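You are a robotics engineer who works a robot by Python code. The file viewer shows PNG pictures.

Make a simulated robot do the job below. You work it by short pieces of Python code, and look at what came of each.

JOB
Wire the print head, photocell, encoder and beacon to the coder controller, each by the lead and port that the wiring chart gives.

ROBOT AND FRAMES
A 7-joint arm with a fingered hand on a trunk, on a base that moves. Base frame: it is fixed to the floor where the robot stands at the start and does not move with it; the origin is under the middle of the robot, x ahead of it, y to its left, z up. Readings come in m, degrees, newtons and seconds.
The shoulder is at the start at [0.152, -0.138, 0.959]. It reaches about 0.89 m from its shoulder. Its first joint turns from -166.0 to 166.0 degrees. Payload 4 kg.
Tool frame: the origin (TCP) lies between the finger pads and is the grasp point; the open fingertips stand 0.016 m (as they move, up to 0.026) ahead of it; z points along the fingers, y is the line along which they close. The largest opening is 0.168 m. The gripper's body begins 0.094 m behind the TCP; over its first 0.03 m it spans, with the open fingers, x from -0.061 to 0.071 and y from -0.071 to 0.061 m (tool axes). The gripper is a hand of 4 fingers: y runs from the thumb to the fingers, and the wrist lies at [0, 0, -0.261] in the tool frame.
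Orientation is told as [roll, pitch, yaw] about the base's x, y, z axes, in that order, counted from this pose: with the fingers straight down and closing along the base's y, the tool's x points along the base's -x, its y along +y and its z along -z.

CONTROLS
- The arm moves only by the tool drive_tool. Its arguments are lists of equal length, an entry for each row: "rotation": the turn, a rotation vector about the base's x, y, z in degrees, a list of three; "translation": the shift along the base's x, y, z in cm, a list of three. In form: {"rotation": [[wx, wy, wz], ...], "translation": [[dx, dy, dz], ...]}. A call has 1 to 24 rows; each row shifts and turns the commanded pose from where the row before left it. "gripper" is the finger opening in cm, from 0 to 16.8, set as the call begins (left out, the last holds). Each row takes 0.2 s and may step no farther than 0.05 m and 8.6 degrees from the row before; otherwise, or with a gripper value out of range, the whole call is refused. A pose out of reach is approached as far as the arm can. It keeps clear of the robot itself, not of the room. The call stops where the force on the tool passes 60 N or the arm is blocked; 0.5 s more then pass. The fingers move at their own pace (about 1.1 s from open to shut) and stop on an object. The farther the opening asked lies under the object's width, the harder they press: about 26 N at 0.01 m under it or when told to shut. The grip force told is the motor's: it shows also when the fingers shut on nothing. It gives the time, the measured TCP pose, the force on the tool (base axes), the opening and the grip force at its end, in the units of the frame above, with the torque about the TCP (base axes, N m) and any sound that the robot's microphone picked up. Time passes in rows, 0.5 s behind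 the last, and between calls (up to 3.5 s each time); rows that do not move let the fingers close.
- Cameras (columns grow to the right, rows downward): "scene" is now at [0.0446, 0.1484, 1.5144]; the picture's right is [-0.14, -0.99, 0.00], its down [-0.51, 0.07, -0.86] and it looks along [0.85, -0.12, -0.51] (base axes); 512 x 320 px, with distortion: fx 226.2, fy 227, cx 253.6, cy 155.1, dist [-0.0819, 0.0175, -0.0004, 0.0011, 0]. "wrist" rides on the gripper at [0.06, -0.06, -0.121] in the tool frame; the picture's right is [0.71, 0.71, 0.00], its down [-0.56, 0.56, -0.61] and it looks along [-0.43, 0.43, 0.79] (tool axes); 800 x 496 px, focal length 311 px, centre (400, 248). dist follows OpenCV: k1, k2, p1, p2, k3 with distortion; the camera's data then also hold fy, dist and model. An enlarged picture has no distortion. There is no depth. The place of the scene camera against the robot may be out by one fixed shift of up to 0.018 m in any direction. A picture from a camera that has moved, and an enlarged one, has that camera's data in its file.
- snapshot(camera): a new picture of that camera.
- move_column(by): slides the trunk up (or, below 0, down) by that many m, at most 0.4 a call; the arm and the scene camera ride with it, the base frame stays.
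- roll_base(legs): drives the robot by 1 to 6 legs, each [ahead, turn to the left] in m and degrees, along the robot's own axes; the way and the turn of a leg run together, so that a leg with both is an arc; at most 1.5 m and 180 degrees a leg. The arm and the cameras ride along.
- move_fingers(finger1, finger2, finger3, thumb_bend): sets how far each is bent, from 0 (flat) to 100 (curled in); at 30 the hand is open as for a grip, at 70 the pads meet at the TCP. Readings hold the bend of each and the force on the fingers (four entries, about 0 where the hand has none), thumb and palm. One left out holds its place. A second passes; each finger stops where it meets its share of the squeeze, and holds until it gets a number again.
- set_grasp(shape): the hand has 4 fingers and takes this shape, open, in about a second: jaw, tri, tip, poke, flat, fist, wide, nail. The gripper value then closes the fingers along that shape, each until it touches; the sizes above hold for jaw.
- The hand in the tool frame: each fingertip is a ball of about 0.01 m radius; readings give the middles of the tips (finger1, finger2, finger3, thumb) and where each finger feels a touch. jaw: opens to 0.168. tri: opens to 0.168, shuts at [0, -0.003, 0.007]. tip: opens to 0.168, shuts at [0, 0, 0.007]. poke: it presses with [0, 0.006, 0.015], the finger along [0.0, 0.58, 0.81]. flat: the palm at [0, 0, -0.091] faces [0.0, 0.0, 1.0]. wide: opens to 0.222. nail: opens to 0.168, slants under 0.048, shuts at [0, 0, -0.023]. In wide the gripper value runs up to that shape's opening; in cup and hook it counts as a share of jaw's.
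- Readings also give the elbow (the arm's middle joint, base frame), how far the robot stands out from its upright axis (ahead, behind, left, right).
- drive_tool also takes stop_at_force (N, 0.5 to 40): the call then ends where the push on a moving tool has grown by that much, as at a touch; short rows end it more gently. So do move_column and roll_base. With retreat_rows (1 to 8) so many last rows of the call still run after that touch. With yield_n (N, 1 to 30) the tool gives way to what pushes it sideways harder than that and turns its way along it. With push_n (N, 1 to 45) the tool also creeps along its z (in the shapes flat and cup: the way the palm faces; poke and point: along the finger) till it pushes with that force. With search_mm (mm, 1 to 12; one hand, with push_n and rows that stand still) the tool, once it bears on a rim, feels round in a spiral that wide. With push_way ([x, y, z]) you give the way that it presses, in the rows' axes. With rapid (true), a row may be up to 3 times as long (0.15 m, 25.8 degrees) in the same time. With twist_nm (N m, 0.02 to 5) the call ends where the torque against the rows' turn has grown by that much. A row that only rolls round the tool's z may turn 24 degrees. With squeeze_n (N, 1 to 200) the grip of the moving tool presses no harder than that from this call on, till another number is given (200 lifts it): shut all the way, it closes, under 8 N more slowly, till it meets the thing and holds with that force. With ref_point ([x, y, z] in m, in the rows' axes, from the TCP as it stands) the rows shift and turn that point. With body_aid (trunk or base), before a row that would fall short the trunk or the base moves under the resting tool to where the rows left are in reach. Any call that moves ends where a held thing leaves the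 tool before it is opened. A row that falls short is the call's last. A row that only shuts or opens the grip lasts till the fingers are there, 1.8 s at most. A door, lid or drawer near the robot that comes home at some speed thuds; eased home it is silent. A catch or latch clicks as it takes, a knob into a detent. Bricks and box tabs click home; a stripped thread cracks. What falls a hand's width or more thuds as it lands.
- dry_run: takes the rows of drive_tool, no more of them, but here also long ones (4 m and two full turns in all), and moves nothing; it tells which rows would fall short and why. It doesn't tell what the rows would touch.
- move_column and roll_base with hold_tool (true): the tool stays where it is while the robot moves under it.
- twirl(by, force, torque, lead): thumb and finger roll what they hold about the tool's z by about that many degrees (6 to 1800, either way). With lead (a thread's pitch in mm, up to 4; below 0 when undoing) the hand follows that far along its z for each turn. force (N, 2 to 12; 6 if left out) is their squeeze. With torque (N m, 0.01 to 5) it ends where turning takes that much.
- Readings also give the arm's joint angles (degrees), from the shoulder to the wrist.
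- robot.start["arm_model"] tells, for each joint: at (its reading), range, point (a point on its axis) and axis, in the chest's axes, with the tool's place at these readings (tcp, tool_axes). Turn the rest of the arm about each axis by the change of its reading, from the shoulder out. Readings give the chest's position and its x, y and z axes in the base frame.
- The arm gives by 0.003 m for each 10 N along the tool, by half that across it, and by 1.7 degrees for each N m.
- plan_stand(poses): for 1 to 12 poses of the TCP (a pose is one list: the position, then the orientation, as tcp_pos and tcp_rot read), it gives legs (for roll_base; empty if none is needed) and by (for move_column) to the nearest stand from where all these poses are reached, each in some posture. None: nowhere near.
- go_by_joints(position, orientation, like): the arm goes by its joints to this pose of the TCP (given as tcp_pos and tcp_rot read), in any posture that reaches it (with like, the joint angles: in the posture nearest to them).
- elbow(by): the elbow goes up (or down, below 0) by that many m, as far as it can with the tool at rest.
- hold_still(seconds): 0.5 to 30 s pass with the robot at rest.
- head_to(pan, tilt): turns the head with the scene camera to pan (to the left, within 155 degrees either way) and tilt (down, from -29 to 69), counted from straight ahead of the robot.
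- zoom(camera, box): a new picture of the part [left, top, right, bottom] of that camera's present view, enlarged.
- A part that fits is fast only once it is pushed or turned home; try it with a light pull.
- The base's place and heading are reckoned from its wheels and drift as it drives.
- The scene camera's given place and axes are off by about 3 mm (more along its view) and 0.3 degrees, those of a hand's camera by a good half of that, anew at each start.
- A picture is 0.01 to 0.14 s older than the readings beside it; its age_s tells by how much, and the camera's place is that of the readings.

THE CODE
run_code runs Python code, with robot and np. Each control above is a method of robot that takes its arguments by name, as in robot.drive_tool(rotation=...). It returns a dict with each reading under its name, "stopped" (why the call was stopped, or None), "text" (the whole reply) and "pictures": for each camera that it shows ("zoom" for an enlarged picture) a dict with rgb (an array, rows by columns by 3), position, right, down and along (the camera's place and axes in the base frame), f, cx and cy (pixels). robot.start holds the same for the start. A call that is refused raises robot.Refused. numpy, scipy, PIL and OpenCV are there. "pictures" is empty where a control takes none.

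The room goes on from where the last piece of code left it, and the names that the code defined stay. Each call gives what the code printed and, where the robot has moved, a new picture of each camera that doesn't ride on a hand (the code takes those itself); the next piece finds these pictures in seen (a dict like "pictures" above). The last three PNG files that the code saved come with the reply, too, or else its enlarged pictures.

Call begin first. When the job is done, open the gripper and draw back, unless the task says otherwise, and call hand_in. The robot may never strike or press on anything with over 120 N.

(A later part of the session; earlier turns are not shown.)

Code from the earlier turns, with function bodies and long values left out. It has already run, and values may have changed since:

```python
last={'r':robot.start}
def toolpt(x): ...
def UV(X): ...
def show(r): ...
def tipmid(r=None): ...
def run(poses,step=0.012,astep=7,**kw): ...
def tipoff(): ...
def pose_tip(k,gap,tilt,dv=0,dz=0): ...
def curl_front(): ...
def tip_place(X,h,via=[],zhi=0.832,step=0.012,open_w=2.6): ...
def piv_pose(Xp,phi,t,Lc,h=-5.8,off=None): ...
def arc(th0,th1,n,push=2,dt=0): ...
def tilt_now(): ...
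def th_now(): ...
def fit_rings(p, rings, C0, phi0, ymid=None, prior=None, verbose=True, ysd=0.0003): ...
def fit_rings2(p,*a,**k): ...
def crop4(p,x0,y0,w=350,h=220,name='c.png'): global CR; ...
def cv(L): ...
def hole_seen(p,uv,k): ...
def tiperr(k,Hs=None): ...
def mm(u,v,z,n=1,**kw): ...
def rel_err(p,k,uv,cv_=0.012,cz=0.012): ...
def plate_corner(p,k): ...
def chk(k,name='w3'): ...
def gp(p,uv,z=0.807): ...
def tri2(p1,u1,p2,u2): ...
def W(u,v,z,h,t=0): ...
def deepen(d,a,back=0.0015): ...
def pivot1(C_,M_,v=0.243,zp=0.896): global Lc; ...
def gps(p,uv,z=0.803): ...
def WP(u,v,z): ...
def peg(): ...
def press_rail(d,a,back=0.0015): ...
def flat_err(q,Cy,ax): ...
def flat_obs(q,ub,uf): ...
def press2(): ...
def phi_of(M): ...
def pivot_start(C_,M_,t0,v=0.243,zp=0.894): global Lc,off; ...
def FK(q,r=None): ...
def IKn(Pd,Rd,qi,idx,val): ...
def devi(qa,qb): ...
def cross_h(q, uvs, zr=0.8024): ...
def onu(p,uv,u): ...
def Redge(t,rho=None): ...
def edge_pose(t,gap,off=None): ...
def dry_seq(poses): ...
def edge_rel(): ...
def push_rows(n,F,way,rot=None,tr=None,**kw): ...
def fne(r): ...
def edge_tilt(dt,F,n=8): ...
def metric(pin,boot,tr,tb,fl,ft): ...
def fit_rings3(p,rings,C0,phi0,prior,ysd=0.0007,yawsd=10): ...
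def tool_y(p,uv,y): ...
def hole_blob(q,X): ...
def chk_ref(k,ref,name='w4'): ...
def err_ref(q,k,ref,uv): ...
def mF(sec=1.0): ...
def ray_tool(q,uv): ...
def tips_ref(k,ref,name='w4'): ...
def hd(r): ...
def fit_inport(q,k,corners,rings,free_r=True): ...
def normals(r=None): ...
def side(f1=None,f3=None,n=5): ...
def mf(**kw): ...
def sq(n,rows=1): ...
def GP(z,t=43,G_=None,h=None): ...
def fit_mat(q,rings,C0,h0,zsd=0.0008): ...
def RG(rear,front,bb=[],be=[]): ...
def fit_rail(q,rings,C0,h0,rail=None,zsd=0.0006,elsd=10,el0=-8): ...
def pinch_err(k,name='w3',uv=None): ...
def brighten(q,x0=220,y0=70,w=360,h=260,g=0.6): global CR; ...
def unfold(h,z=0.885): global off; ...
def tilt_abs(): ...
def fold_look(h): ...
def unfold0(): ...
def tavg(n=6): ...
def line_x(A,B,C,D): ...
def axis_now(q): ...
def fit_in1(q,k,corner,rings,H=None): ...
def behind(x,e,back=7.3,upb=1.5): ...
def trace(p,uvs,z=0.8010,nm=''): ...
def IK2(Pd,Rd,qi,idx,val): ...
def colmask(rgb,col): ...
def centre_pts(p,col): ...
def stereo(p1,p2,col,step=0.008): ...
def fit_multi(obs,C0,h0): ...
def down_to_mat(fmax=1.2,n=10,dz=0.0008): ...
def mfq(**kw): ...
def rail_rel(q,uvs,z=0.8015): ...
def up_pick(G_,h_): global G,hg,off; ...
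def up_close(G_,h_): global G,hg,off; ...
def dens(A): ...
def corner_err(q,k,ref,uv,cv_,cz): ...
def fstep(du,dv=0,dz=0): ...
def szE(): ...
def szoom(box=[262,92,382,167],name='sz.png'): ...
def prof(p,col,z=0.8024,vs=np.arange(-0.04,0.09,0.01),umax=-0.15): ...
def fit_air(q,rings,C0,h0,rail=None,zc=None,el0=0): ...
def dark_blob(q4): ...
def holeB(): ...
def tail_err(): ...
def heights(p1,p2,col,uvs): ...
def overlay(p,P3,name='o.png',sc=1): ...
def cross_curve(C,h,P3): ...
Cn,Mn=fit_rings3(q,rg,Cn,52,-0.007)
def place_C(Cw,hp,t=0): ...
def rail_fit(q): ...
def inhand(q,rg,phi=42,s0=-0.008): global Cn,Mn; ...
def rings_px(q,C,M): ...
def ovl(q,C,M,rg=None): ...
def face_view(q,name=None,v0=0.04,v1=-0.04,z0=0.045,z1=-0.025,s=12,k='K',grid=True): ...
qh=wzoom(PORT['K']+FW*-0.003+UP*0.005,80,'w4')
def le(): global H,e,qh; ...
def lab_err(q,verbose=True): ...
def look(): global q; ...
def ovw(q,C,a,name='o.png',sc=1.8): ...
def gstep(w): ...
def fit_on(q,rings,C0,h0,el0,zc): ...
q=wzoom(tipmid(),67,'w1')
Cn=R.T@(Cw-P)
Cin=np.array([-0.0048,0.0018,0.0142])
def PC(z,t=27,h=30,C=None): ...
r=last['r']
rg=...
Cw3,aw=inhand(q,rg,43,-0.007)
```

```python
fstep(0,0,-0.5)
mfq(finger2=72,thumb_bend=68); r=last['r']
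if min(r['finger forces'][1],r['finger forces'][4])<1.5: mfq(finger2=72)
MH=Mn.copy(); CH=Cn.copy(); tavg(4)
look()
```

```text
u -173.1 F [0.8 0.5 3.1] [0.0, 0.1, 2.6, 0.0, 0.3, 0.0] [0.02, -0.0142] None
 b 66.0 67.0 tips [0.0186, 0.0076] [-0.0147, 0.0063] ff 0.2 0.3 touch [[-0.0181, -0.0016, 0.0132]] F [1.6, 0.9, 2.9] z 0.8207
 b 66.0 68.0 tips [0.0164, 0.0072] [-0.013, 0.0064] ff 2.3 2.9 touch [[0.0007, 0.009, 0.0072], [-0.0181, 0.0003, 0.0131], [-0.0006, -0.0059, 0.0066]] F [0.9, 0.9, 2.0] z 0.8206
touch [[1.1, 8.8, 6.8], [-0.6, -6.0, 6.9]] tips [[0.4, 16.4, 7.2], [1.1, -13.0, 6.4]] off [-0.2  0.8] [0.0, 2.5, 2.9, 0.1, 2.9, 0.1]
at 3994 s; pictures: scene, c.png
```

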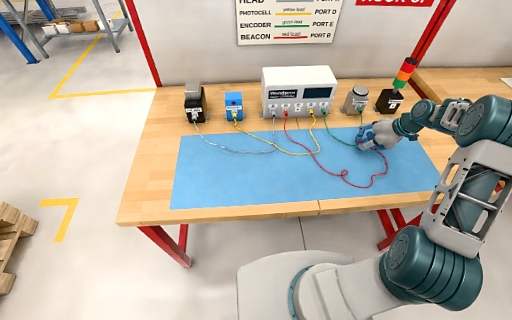

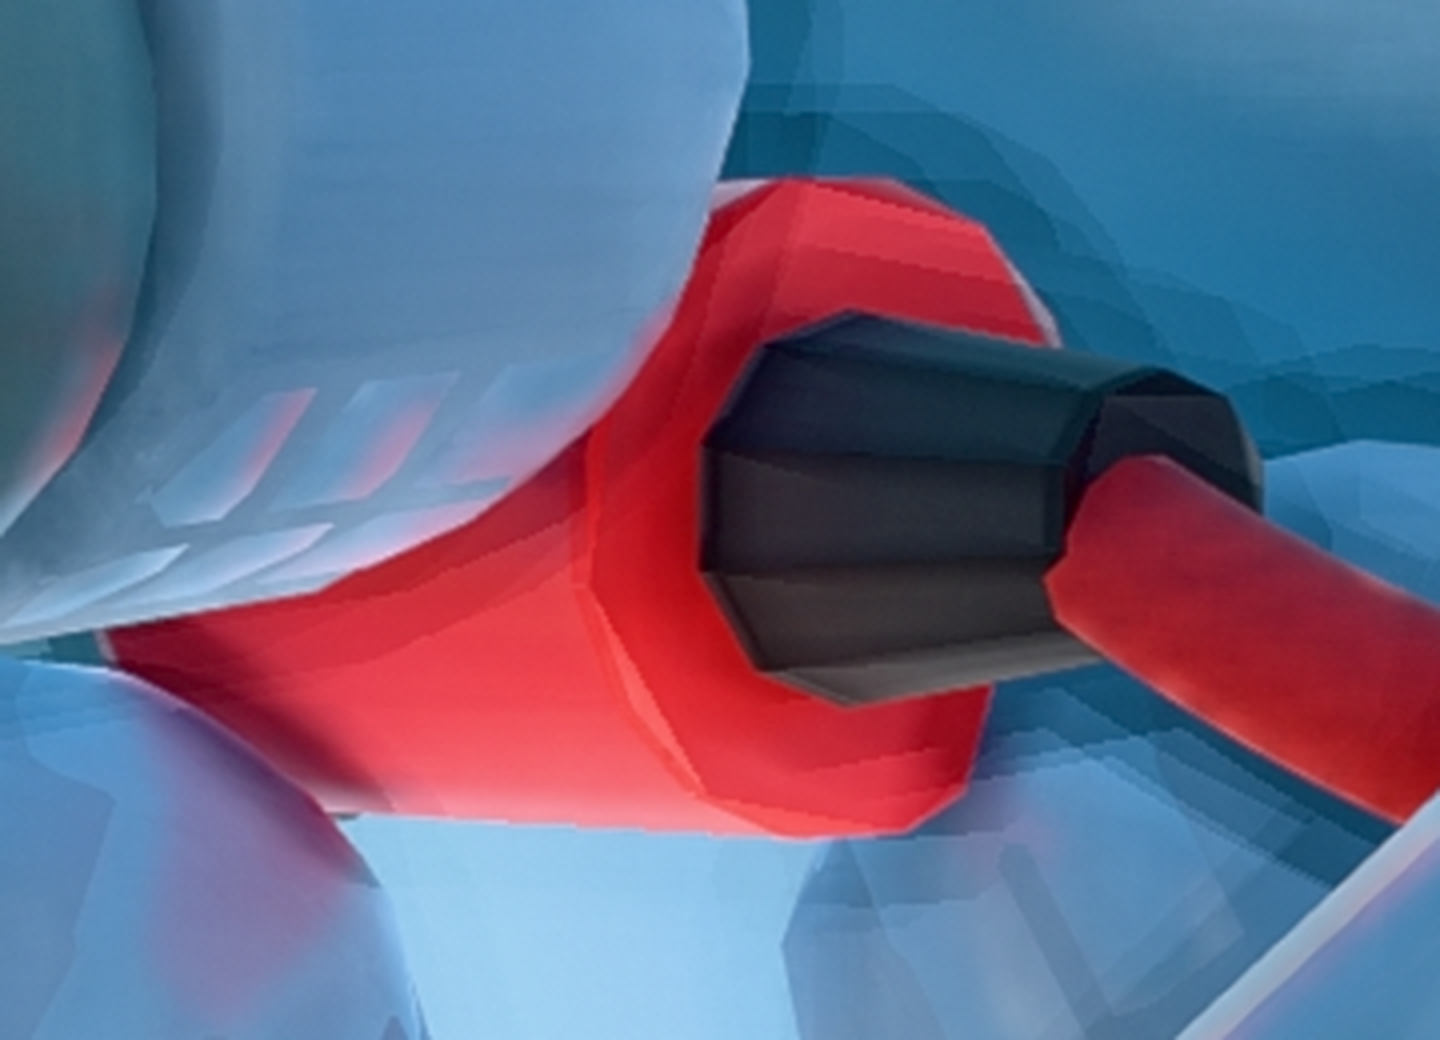

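```python
fstep(0,0,1.0); fstep(0,0,1.0); tavg(3)
sq(16,3); mfq(finger2=72); print(last['r']['finger forces'])
tavg(4); look()
```

```text
u -170.4 F [0.3 0.1 1.6] [0.1, 1.7, 1.2, 0.0, 1.7, 0.0] [0.0141, -0.015] None
u -169.7 F [-0.1 -0.2  0.7] [0.0, 2.0, 0.9, 0.1, 2.2, 0.1] [0.0141, -0.015] None
touch [[-0.3, 7.2, 6.8], [0.0, -7.3, 8.1]] tips [[0.2, 14.1, 7.2], [-0.4, -15.0, 8.2]] off [ 0.6 -0.2] [0.0, 2.1, 0.8, 0.1, 2.3, 0.1]
 b 67.0 67.0 tips [0.0151, 0.0077] [-0.0143, 0.0058] ff 4.3 4.5 touch [[0.0015, 0.0072, 0.008], [-0.0154, -0.0009, 0.014], [0.0003, -0.0072, 0.0078]] F [0.0, 0.8, 0.4] z 0.8222
[0.1, 4.3, 0.3, 0.0, 4.5, 0.0]
touch [[1.2, 8.0, 7.9], [0.2, -6.3, 7.0]] tips [[0.8, 15.6, 8.7], [0.4, -14.3, 5.8]] off [ 0.3 -0.8] [0.1, 4.3, 0.3, 0.1, 4.4, 0.0]
at 4000 s; pictures: scene, c.png
```

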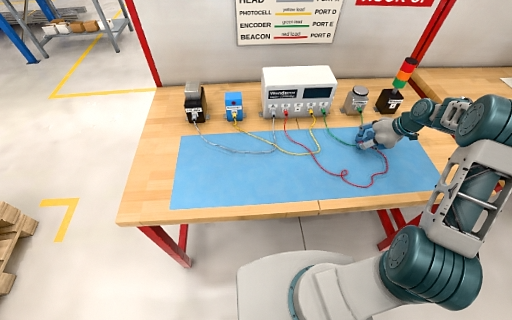

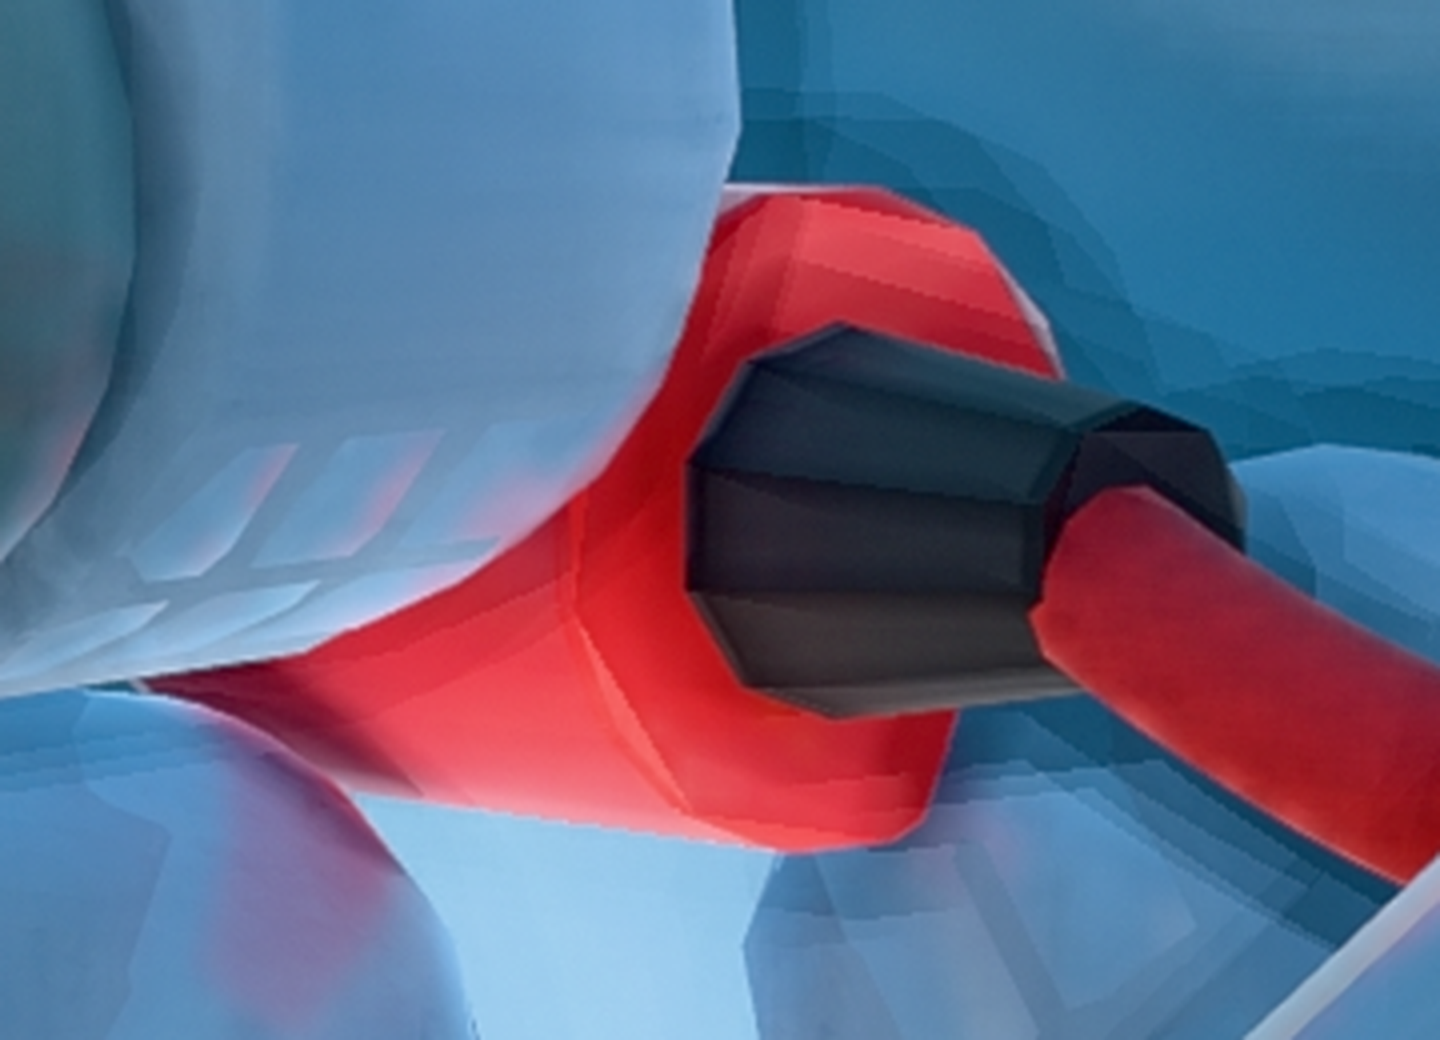

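```python
rg=RG(cv([(720,212),(785,190),(878,186),(972,230),(1040,310),(1062,378),(900,840),(790,853),(690,818),(620,735),(568,600),(570,510)]),cv([(132,683),(150,693)]),cv([(838,322),(745,362),(688,462),(686,590),(740,685),(830,718)]),cv([(1140,402),(1075,432),(1028,500),(1022,592),(1210,428),(1245,505)]))
inhand(q,rg,46,-0.007); CH,MH=Cn.copy(),Mn.copy()
fstep(0,0,2.0)
mfq(finger2=72); print(last['r']['finger forces']); tavg(4); look(); ovl(q,CH,MH)
```

```text
rms 0.7 [ 0.1  0.1 -0.8 -0.4] C [-0.0045 -0.0002  0.0132] pitch 45.2 yaw -8.0 pinch s -7.9 off 0.6 pin [-0.0233 -0.004   0.0322]
pinch centre rel plug s,lat,up [-7.5 -0.8  1.2]
u -172.3 F [ 0.3 -0.  -0.5] [0.1, 4.3, 0.3, 0.1, 4.5, 0.0] [0.0156, -0.0143] None
 b 67.0 69.0 tips [0.0138, 0.0082] [-0.0138, 0.0088] ff 6.3 6.1 touch [[0.0004, 0.0069, 0.0088], [0.0008, -0.0073, 0.0086]] F [0.8, -0.9, 0.9] z 0.8241
[0.1, 6.3, 0.1, 0.0, 6.1, 0.0]
touch [[1.0, 7.0, 8.8], [0.9, -7.2, 8.8]] tips [[0.6, 13.8, 8.2], [-0.1, -13.8, 8.8]] off [-0.7 -0.7] [0.0, 6.2, 0.1, 0.1, 6.0, 0.0]
at 4003 s; pictures: scene, c.png, o.png
```

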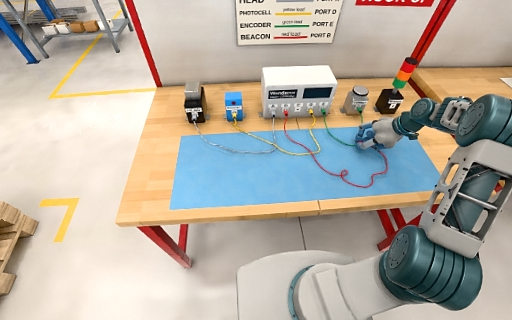

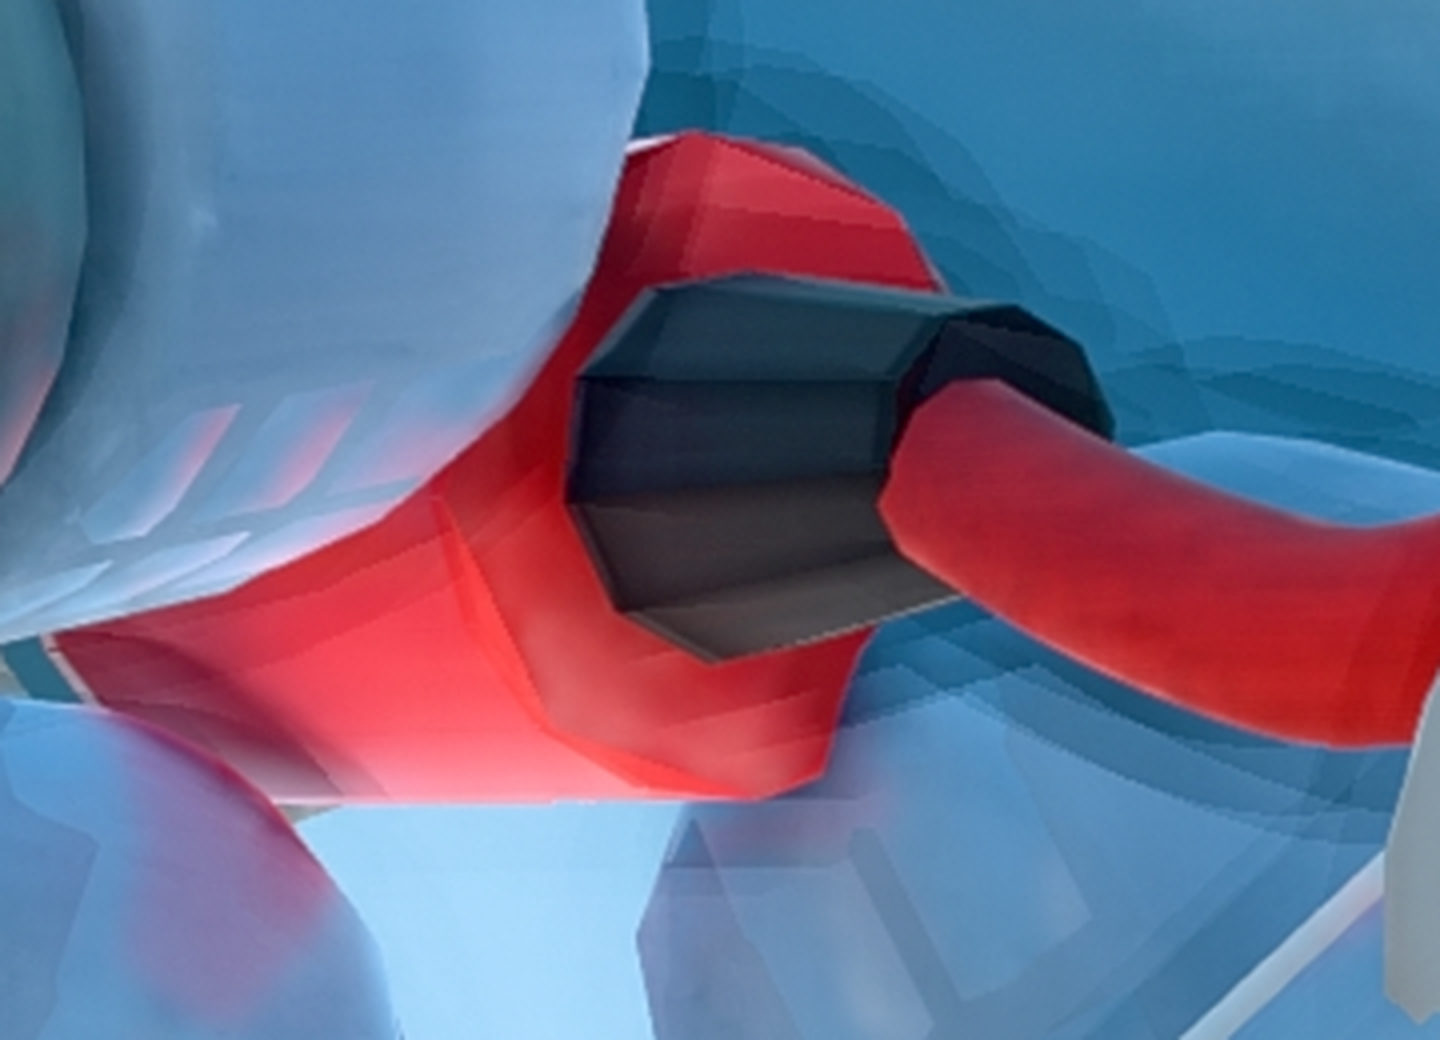

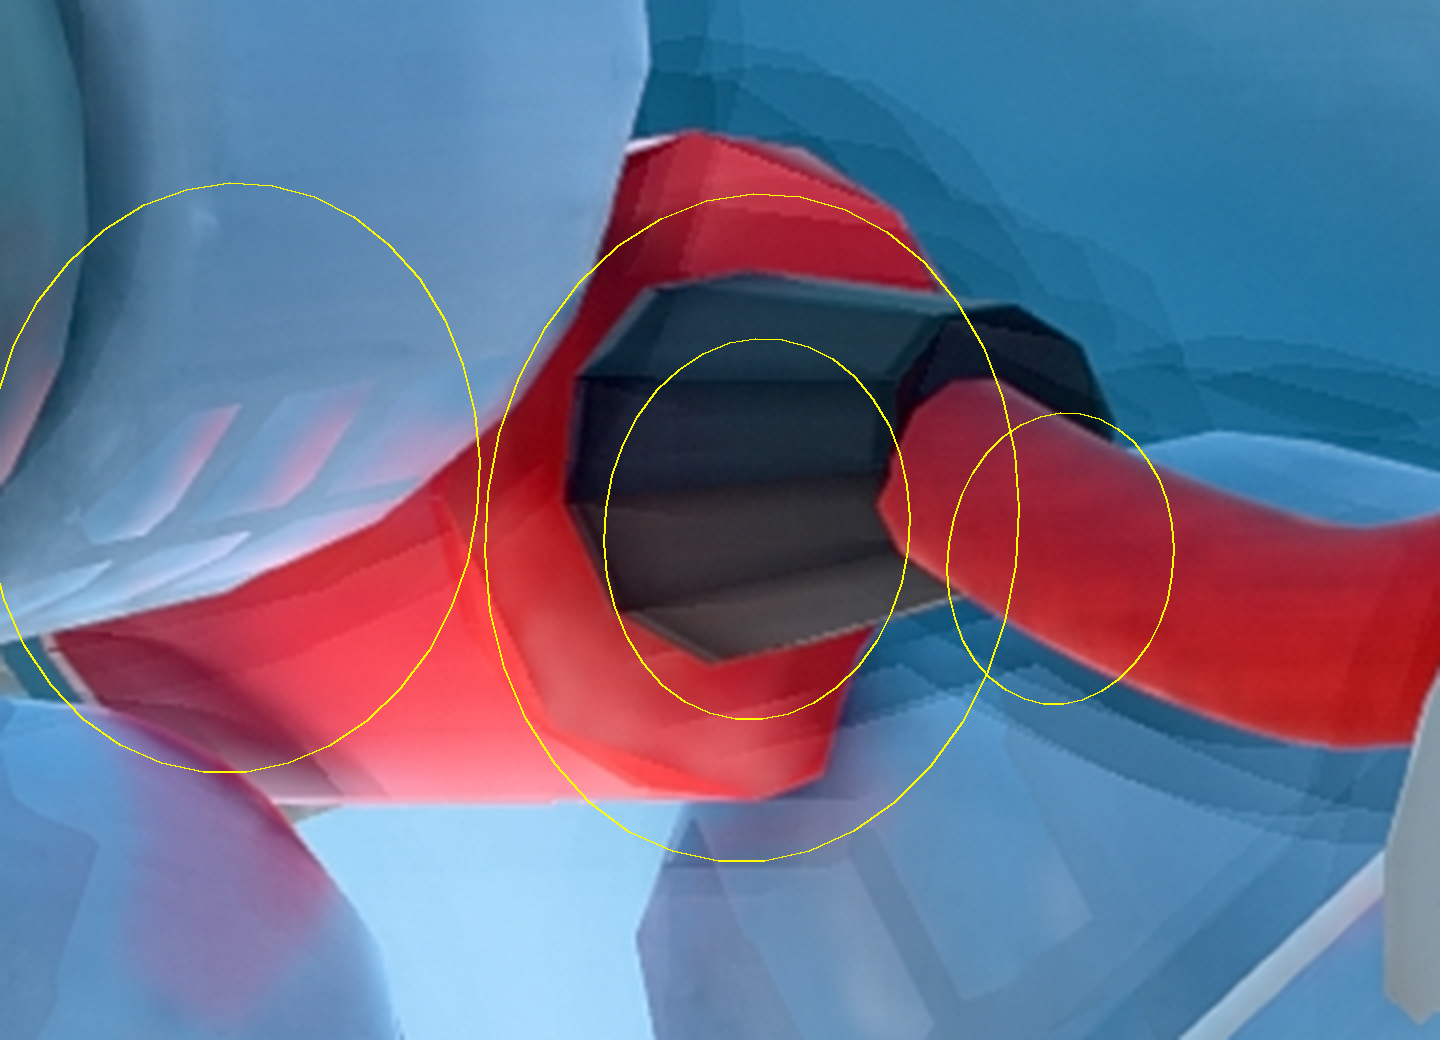

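```python
rg=RG(cv([(626,152),(695,130),(800,148),(895,210),(940,290),(822,775),(755,799),(640,785),(535,718),(462,610),(432,497)]),cv([(48,638),(92,698)]),cv([(752,272),(650,287),(575,378),(565,500),(617,608),(715,663)]),cv([(1018,305),(937,315),(882,378),(873,470),(1080,345),(1113,425)]))
inhand(q,rg,45,-0.007); CH,MH=fit_rings3(q,rg,Cn,45,-0.007)
r=robot.hold_still(seconds=4); last['r']=r; show(r)
look(); ovl(q,CH,MH)
```

```text
rms 0.7 [ 0.   0.2 -0.1 -0.3] C [-0.0046 -0.0002  0.0143] pitch 44.3 yaw -1.4 pinch s -7.5 off 0.8 pin [-0.0239 -0.0008  0.0332]
pinch centre rel plug s,lat,up [-8.4 -0.   2. ]
rms 0.7 [ 0.   0.2 -0.1 -0.3] C [-0.0046 -0.0002  0.0143] pitch 44.3 yaw -1.4 pinch s -7.5 off 0.8 pin [-0.0239 -0.0008  0.0332]
 b 67.0 69.0 tips [0.0138, 0.0082] [-0.0138, 0.0088] ff 6.3 6.1 touch [[0.0009, 0.0072, 0.0088], [0.0015, -0.0069, 0.0092]] F [-0.4, -1.1, -0.2] z 0.8241
at 4007 s; pictures: scene, c.png, o.png
```

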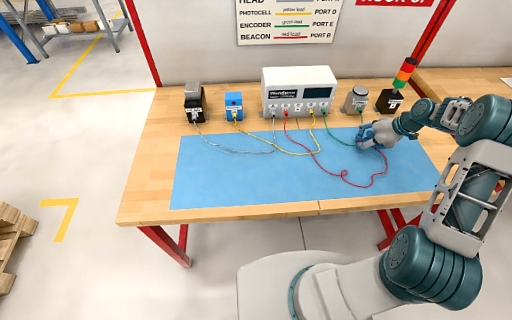

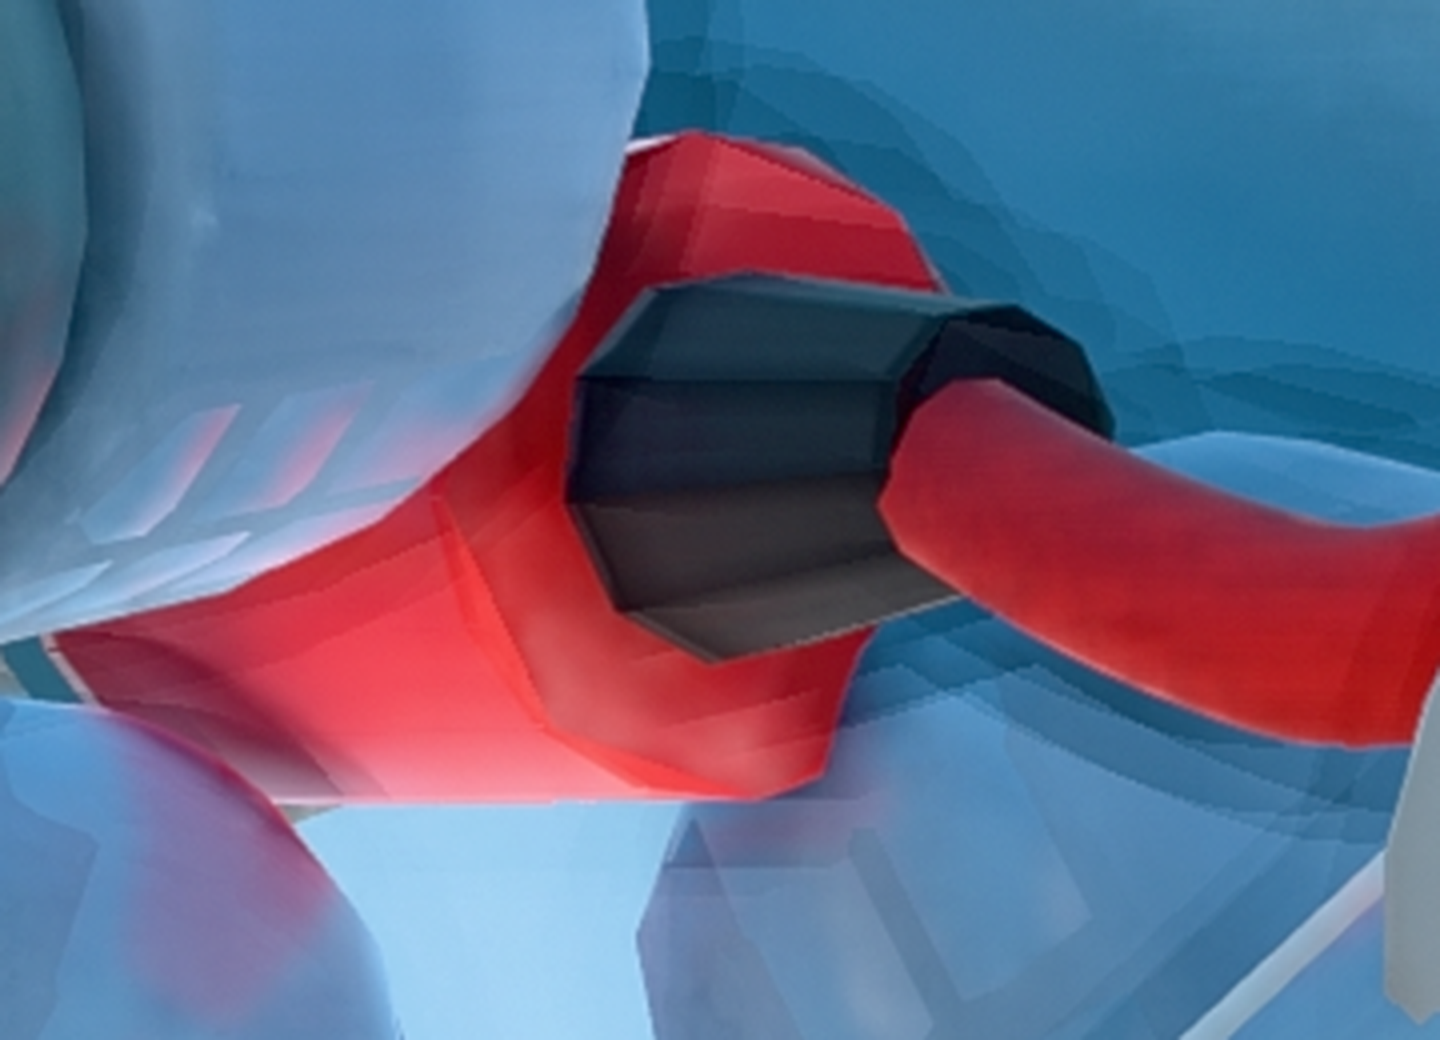

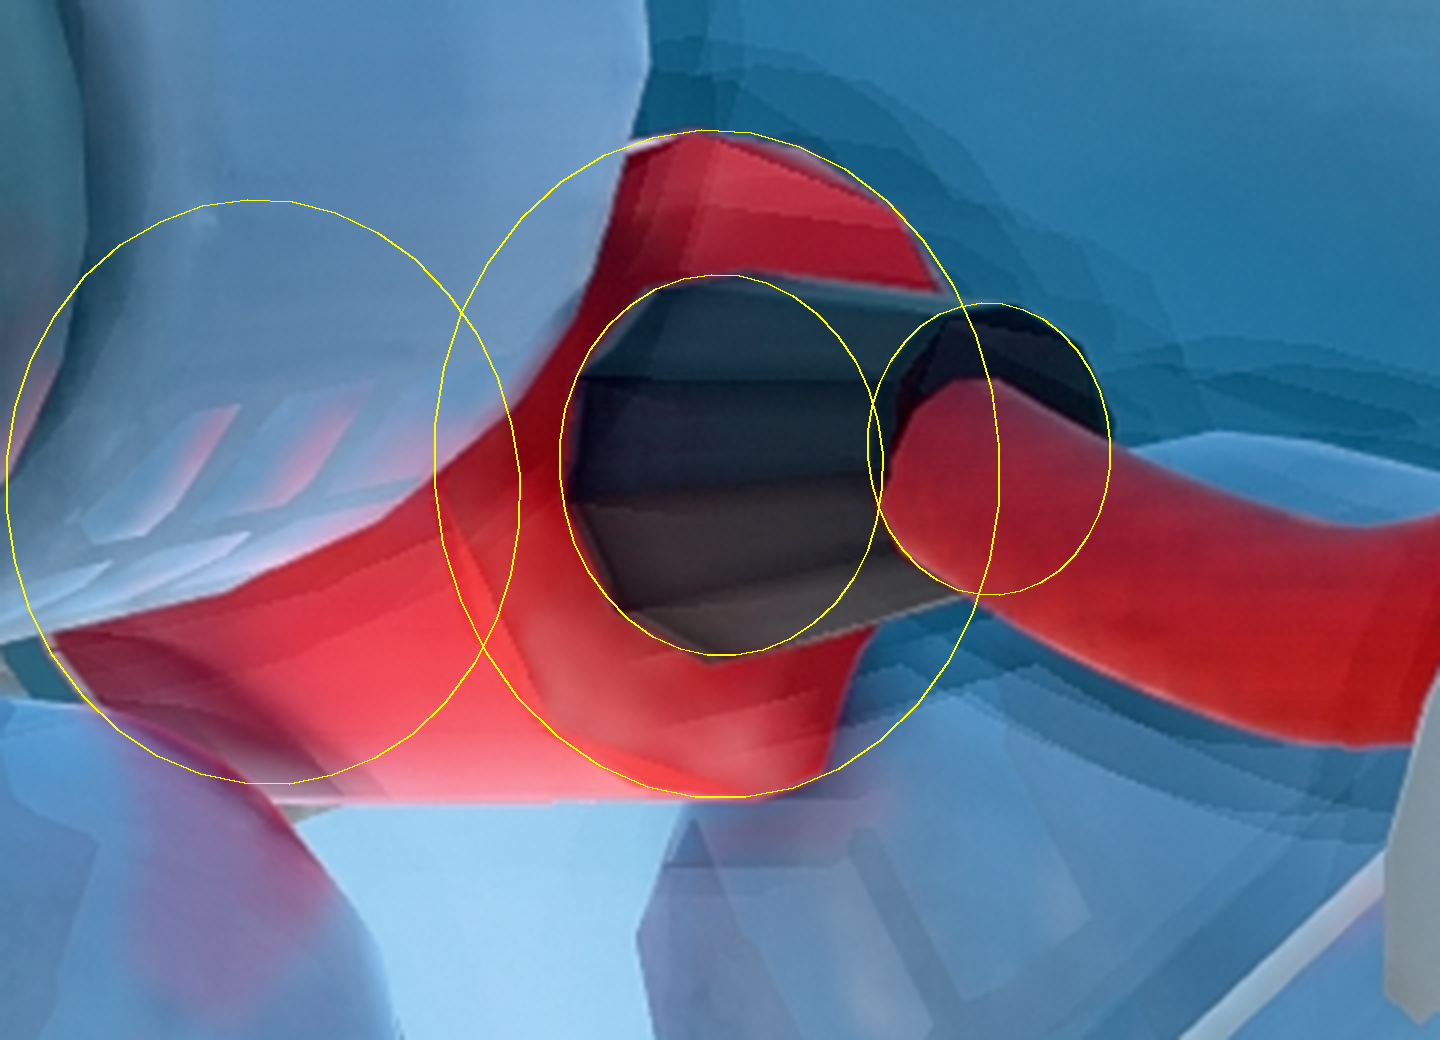

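```python
rg[1]=(0.010,0.0068,rg[1][2]+cv([(275,802)]))
CH,MH=fit_rings3(q,rg,CH,45,-0.007); TILT=44
off=tipoff()
ps=[W(-0.178,-0.228,0.835,28,30),W(-0.185,-0.30,0.840,12,38),pose_tip('K',0.12,TILT,0,-0.008)]
dry_seq(ps+[pose_tip('K',0.0,TILT)])
r=run(ps,step=0.008,astep=2); show(r); print(r['finger forces'])
if min(r['finger forces'][1],r['finger forces'][4])>3:
    r=run([pose_tip('K',0.03,TILT,-0.001,0.0005),pose_tip('K',0.006,TILT,-0.001,0.0005)],step=0.005,astep=1.5); show(r)
look(); ovl(q,CH,MH); le(); axis_now(qh)
```

```text
rms 0.8 [ 0.1  0.2 -0.1 -0.2] C [-0.0046 -0.0001  0.0142] pitch 44.0 yaw -0.8 pinch s -7.5 off 0.7 pin [-0.024  -0.0004  0.033 ]
every row is in reach
fingertips at the last pose, as now bent (base frame): [[0.814, -0.572, 0.911], [0.841, -0.56, 0.851], [0.853, -0.575, 0.867], [0.838, -0.588, 0.851]]
 b 67.0 69.0 tips [0.0138, 0.0082] [-0.0138, 0.0088] ff 6.1 6.0 touch [[0.0011, 0.0065, 0.0086], [0.0006, -0.007, 0.0091]] F [0.7, -0.4, -0.8] z 0.8473
[0.0, 6.1, 0.1, 0.0, 6.0, 0.1]
 b 67.0 69.0 tips [0.0138, 0.0082] [-0.0138, 0.0088] ff 6.1 6.0 touch [[0.0009, 0.0068, 0.0086], [0.0011, -0.0068, 0.009]] F [-0.1, -0.6, 0.0] z 0.8564
match 0.99 hole shift 0.2 0.2 pin err [-6.3 -2.3 -0.8]
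axis yaw -0.4 pitch 0.3
at 4019 s; pictures: scene, c.png, o.png, fa.png
```

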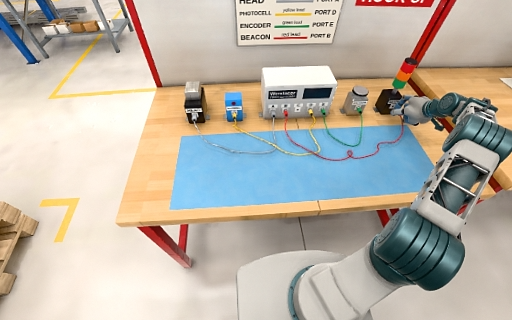

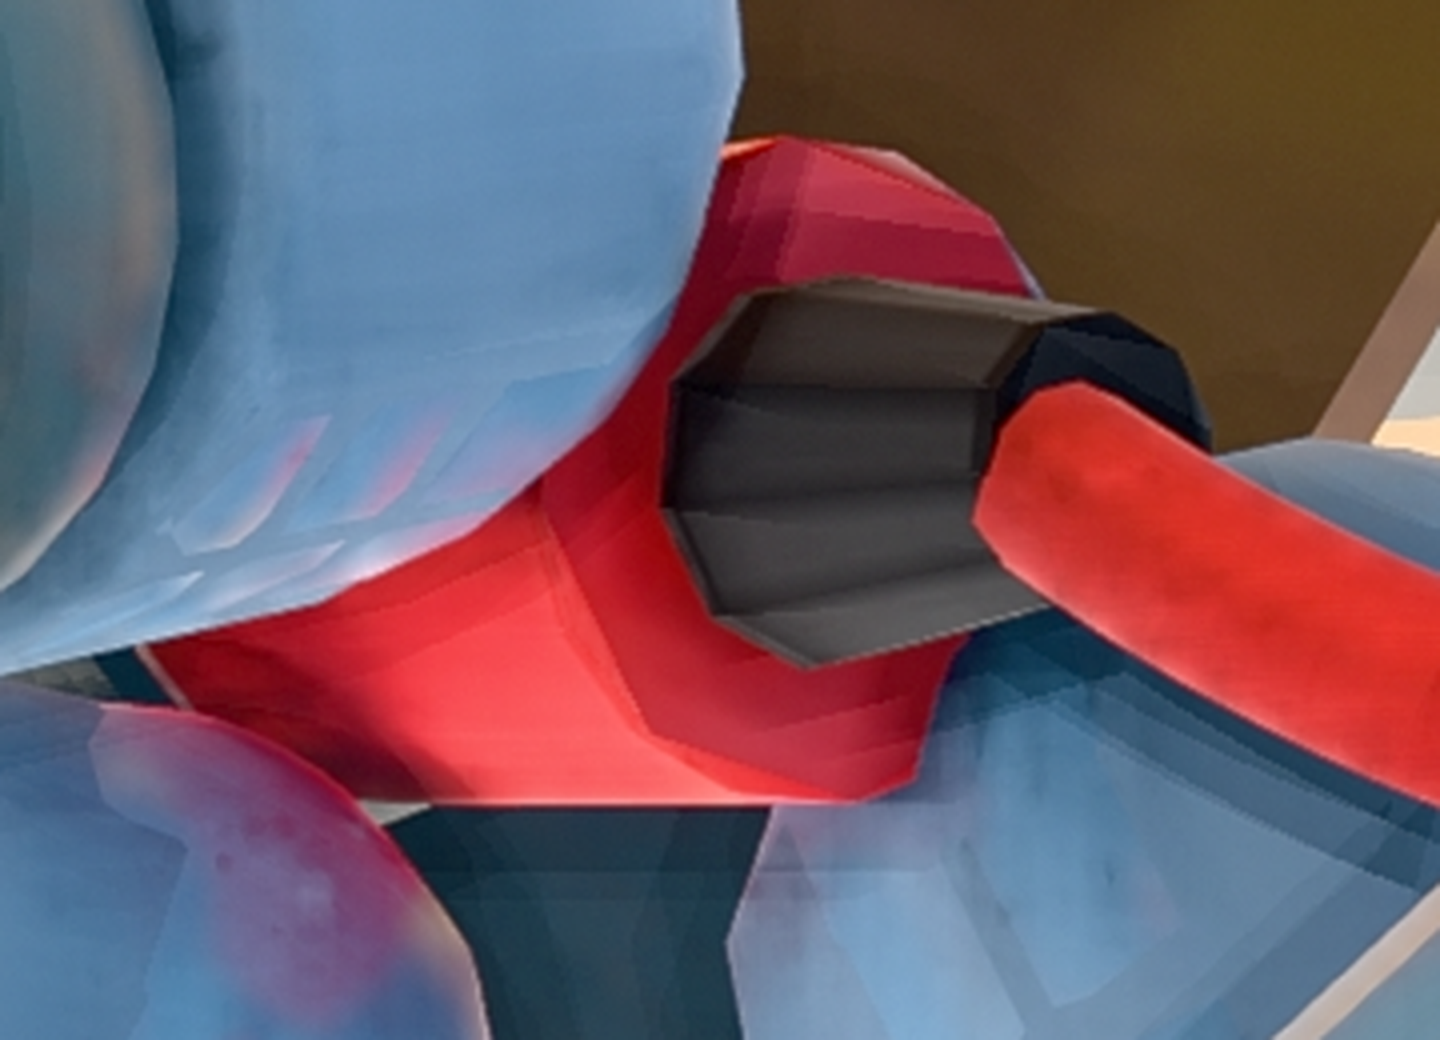

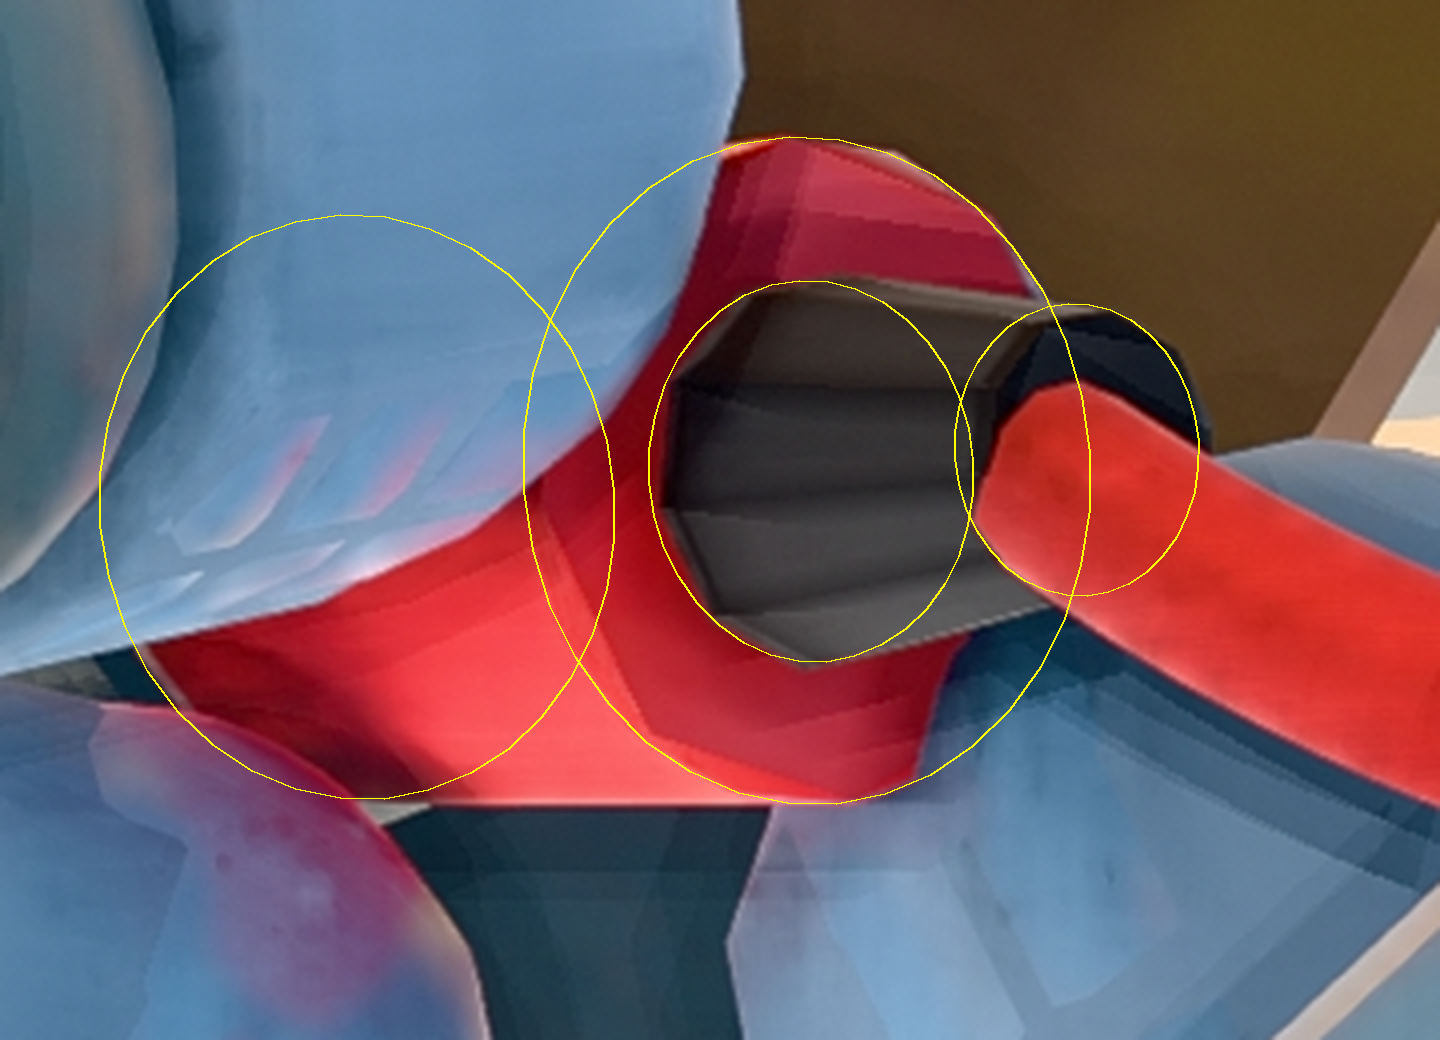

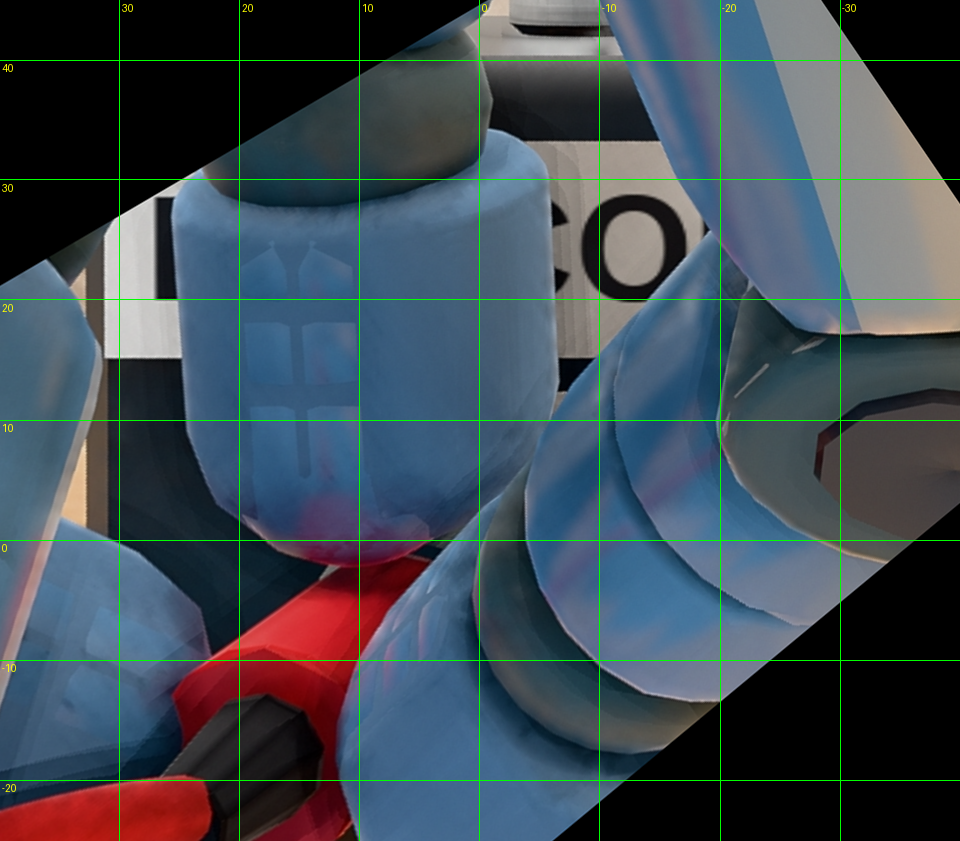

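```python
rg=RG(cv([(722,157),(785,136),(893,152),(990,215),(1042,297),(917,778),(852,802),(740,792),(635,725),(560,615),(530,505)]),cv([(138,648),(188,708),(365,804)]),cv([(850,278),(745,294),(670,382),(660,508),(712,613),(810,668)]),cv([(1112,311),(1035,322),(978,385),(968,480),(1178,350),(1210,435)]))
CH,MH=fit_rings3(q,rg,CH,44,-0.007); e,H=lab_err(qh); axis_now(qh)
fstep(1.5,-e[1]*0.9,-e[2]*0.9); le()
fstep(1.2,-np.clip(e[1],-1,1)*0.6,-np.clip(e[2],-1,1)*0.6); le()
fstep(1.0,-np.clip(e[1],-1,1)*0.5,-np.clip(e[2],-1,1)*0.5); le()
szoom([376,92,416,117]);
```

```text
rms 0.7 [ 0.1  0.2 -0.1 -0.2] C [-0.0045 -0.0001  0.0142] pitch 43.9 yaw -1.1 pinch s -7.3 off 0.8 pin [-0.0239 -0.0006  0.0329]
match 0.99 hole shift 0.2 0.2 pin err [-6.4 -2.5 -0.8]
axis yaw -0.8 pitch 0.3
u -39.2 F [-0.  -0.   0.1] [0.0, 6.1, 0.0, 0.1, 5.9, 0.0] [0.0138, -0.0138] None
match 1.00 hole shift 0.0 0.4 pin err [-4.3 -0.3  0.2]
u -37.0 F [ 0.1  0.3 -0.4] [0.0, 6.1, 0.1, 0.1, 6.1, 0.0] [0.0138, -0.0138] None
match 1.00 hole shift 0.5 -0.7 pin err [-3.3  0.5  1.1]
u -35.2 F [-0.2  0.3 -0.2] [0.1, 6.0, 0.0, 0.0, 6.0, 0.0] [0.0138, -0.0138] None
match 0.99 hole shift 1.0 0.8 pin err [-1.9  0.5  0.8]
at 4022 s; pictures: scene, fa.png, sz.png
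```

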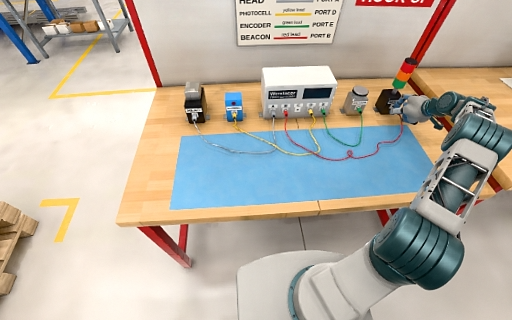

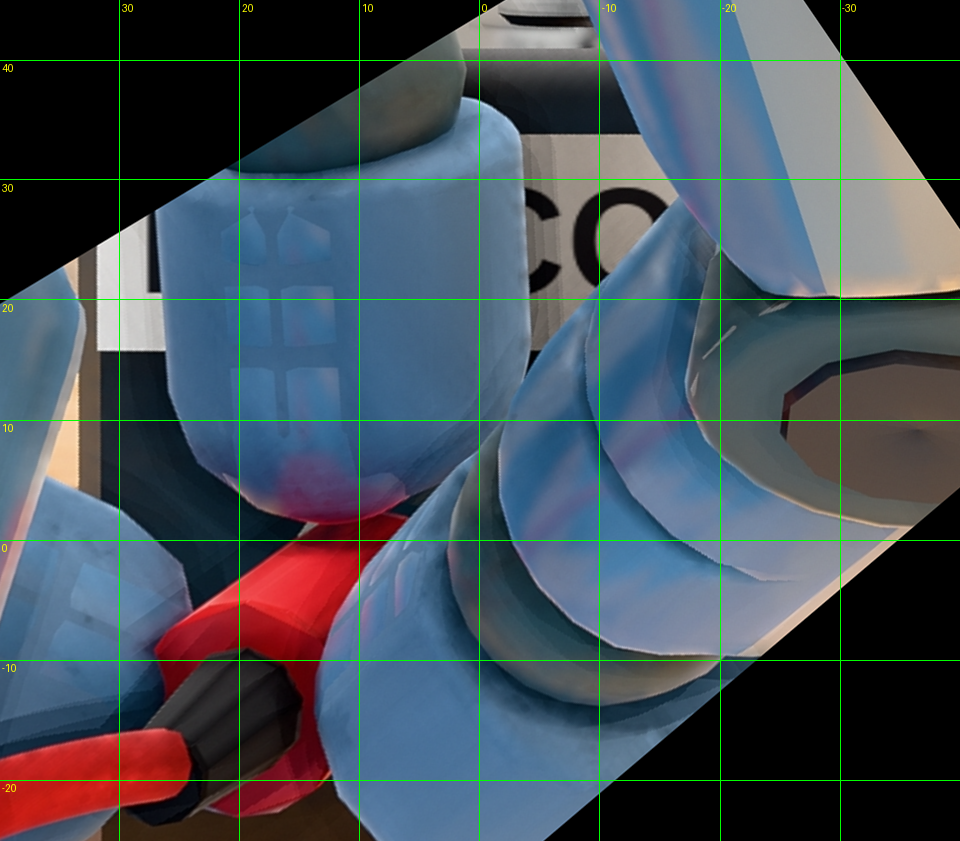

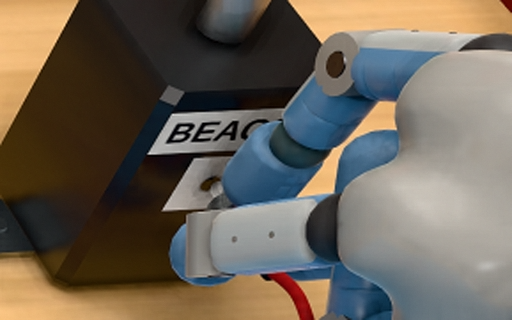

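```python
fstep(0.5,-0.1,-0.7); le()
for i in range(7):
    f=fstep(0.8,-np.clip(e[1]-0.3,-0.6,0.6)*0.5,-np.clip(e[2],-0.6,0.6)*0.5); le()
    if f<-2.0: break
look(); ovl(q,CH,MH); szoom([376,92,416,117]);
```

```text
u -34.5 F [ 0.1 -0.3 -0.1] [0.0, 6.2, 0.0, 0.0, 6.0, 0.0] [0.0138, -0.0138] None
match 0.99 hole shift -1.1 -0.2 pin err [-0.6  0.4  0.5]
u -33.5 F [ 0.2  0.1 -0.2] [0.1, 6.1, 0.0, 0.0, 6.0, 0.1] [0.0138, -0.0138] None
match 0.98 hole shift 0.1 0.1 pin err [ 0.   0.1 -0.7]
u -33.8 F [-0.   0.3 -0.3] [0.0, 6.4, 0.0, 0.0, 5.7, 0.1] [0.0138, -0.0138] None
match 0.97 hole shift 0.7 -0.2 pin err [-0.5 -0.5  0.2]
u -32.0 F [-0.7 -0.  -0.5] [0.1, 6.1, 0.1, 0.0, 5.8, 0.0] [0.0138, -0.0138] None
match 0.99 hole shift 0.5 1.2 pin err [0.4 0.5 1. ]
u -31.6 F [-1.3  0.2 -0.1] [0.0, 6.4, 0.1, 0.0, 5.9, 0.0] [0.0138, -0.0138] None
match 0.97 hole shift 0.5 1.2 pin err [0.9 0.3 0.9]
u -31.6 F [-2.2  0.6 -0.1] [0.0, 6.6, 0.1, 0.0, 6.0, 0.0] [0.0138, -0.0138] None
match 0.96 hole shift 0.6 -0.1 pin err [ 1.   0.1 -0.1]
at 4027 s; pictures: scene, c.png, o.png, sz.png
```

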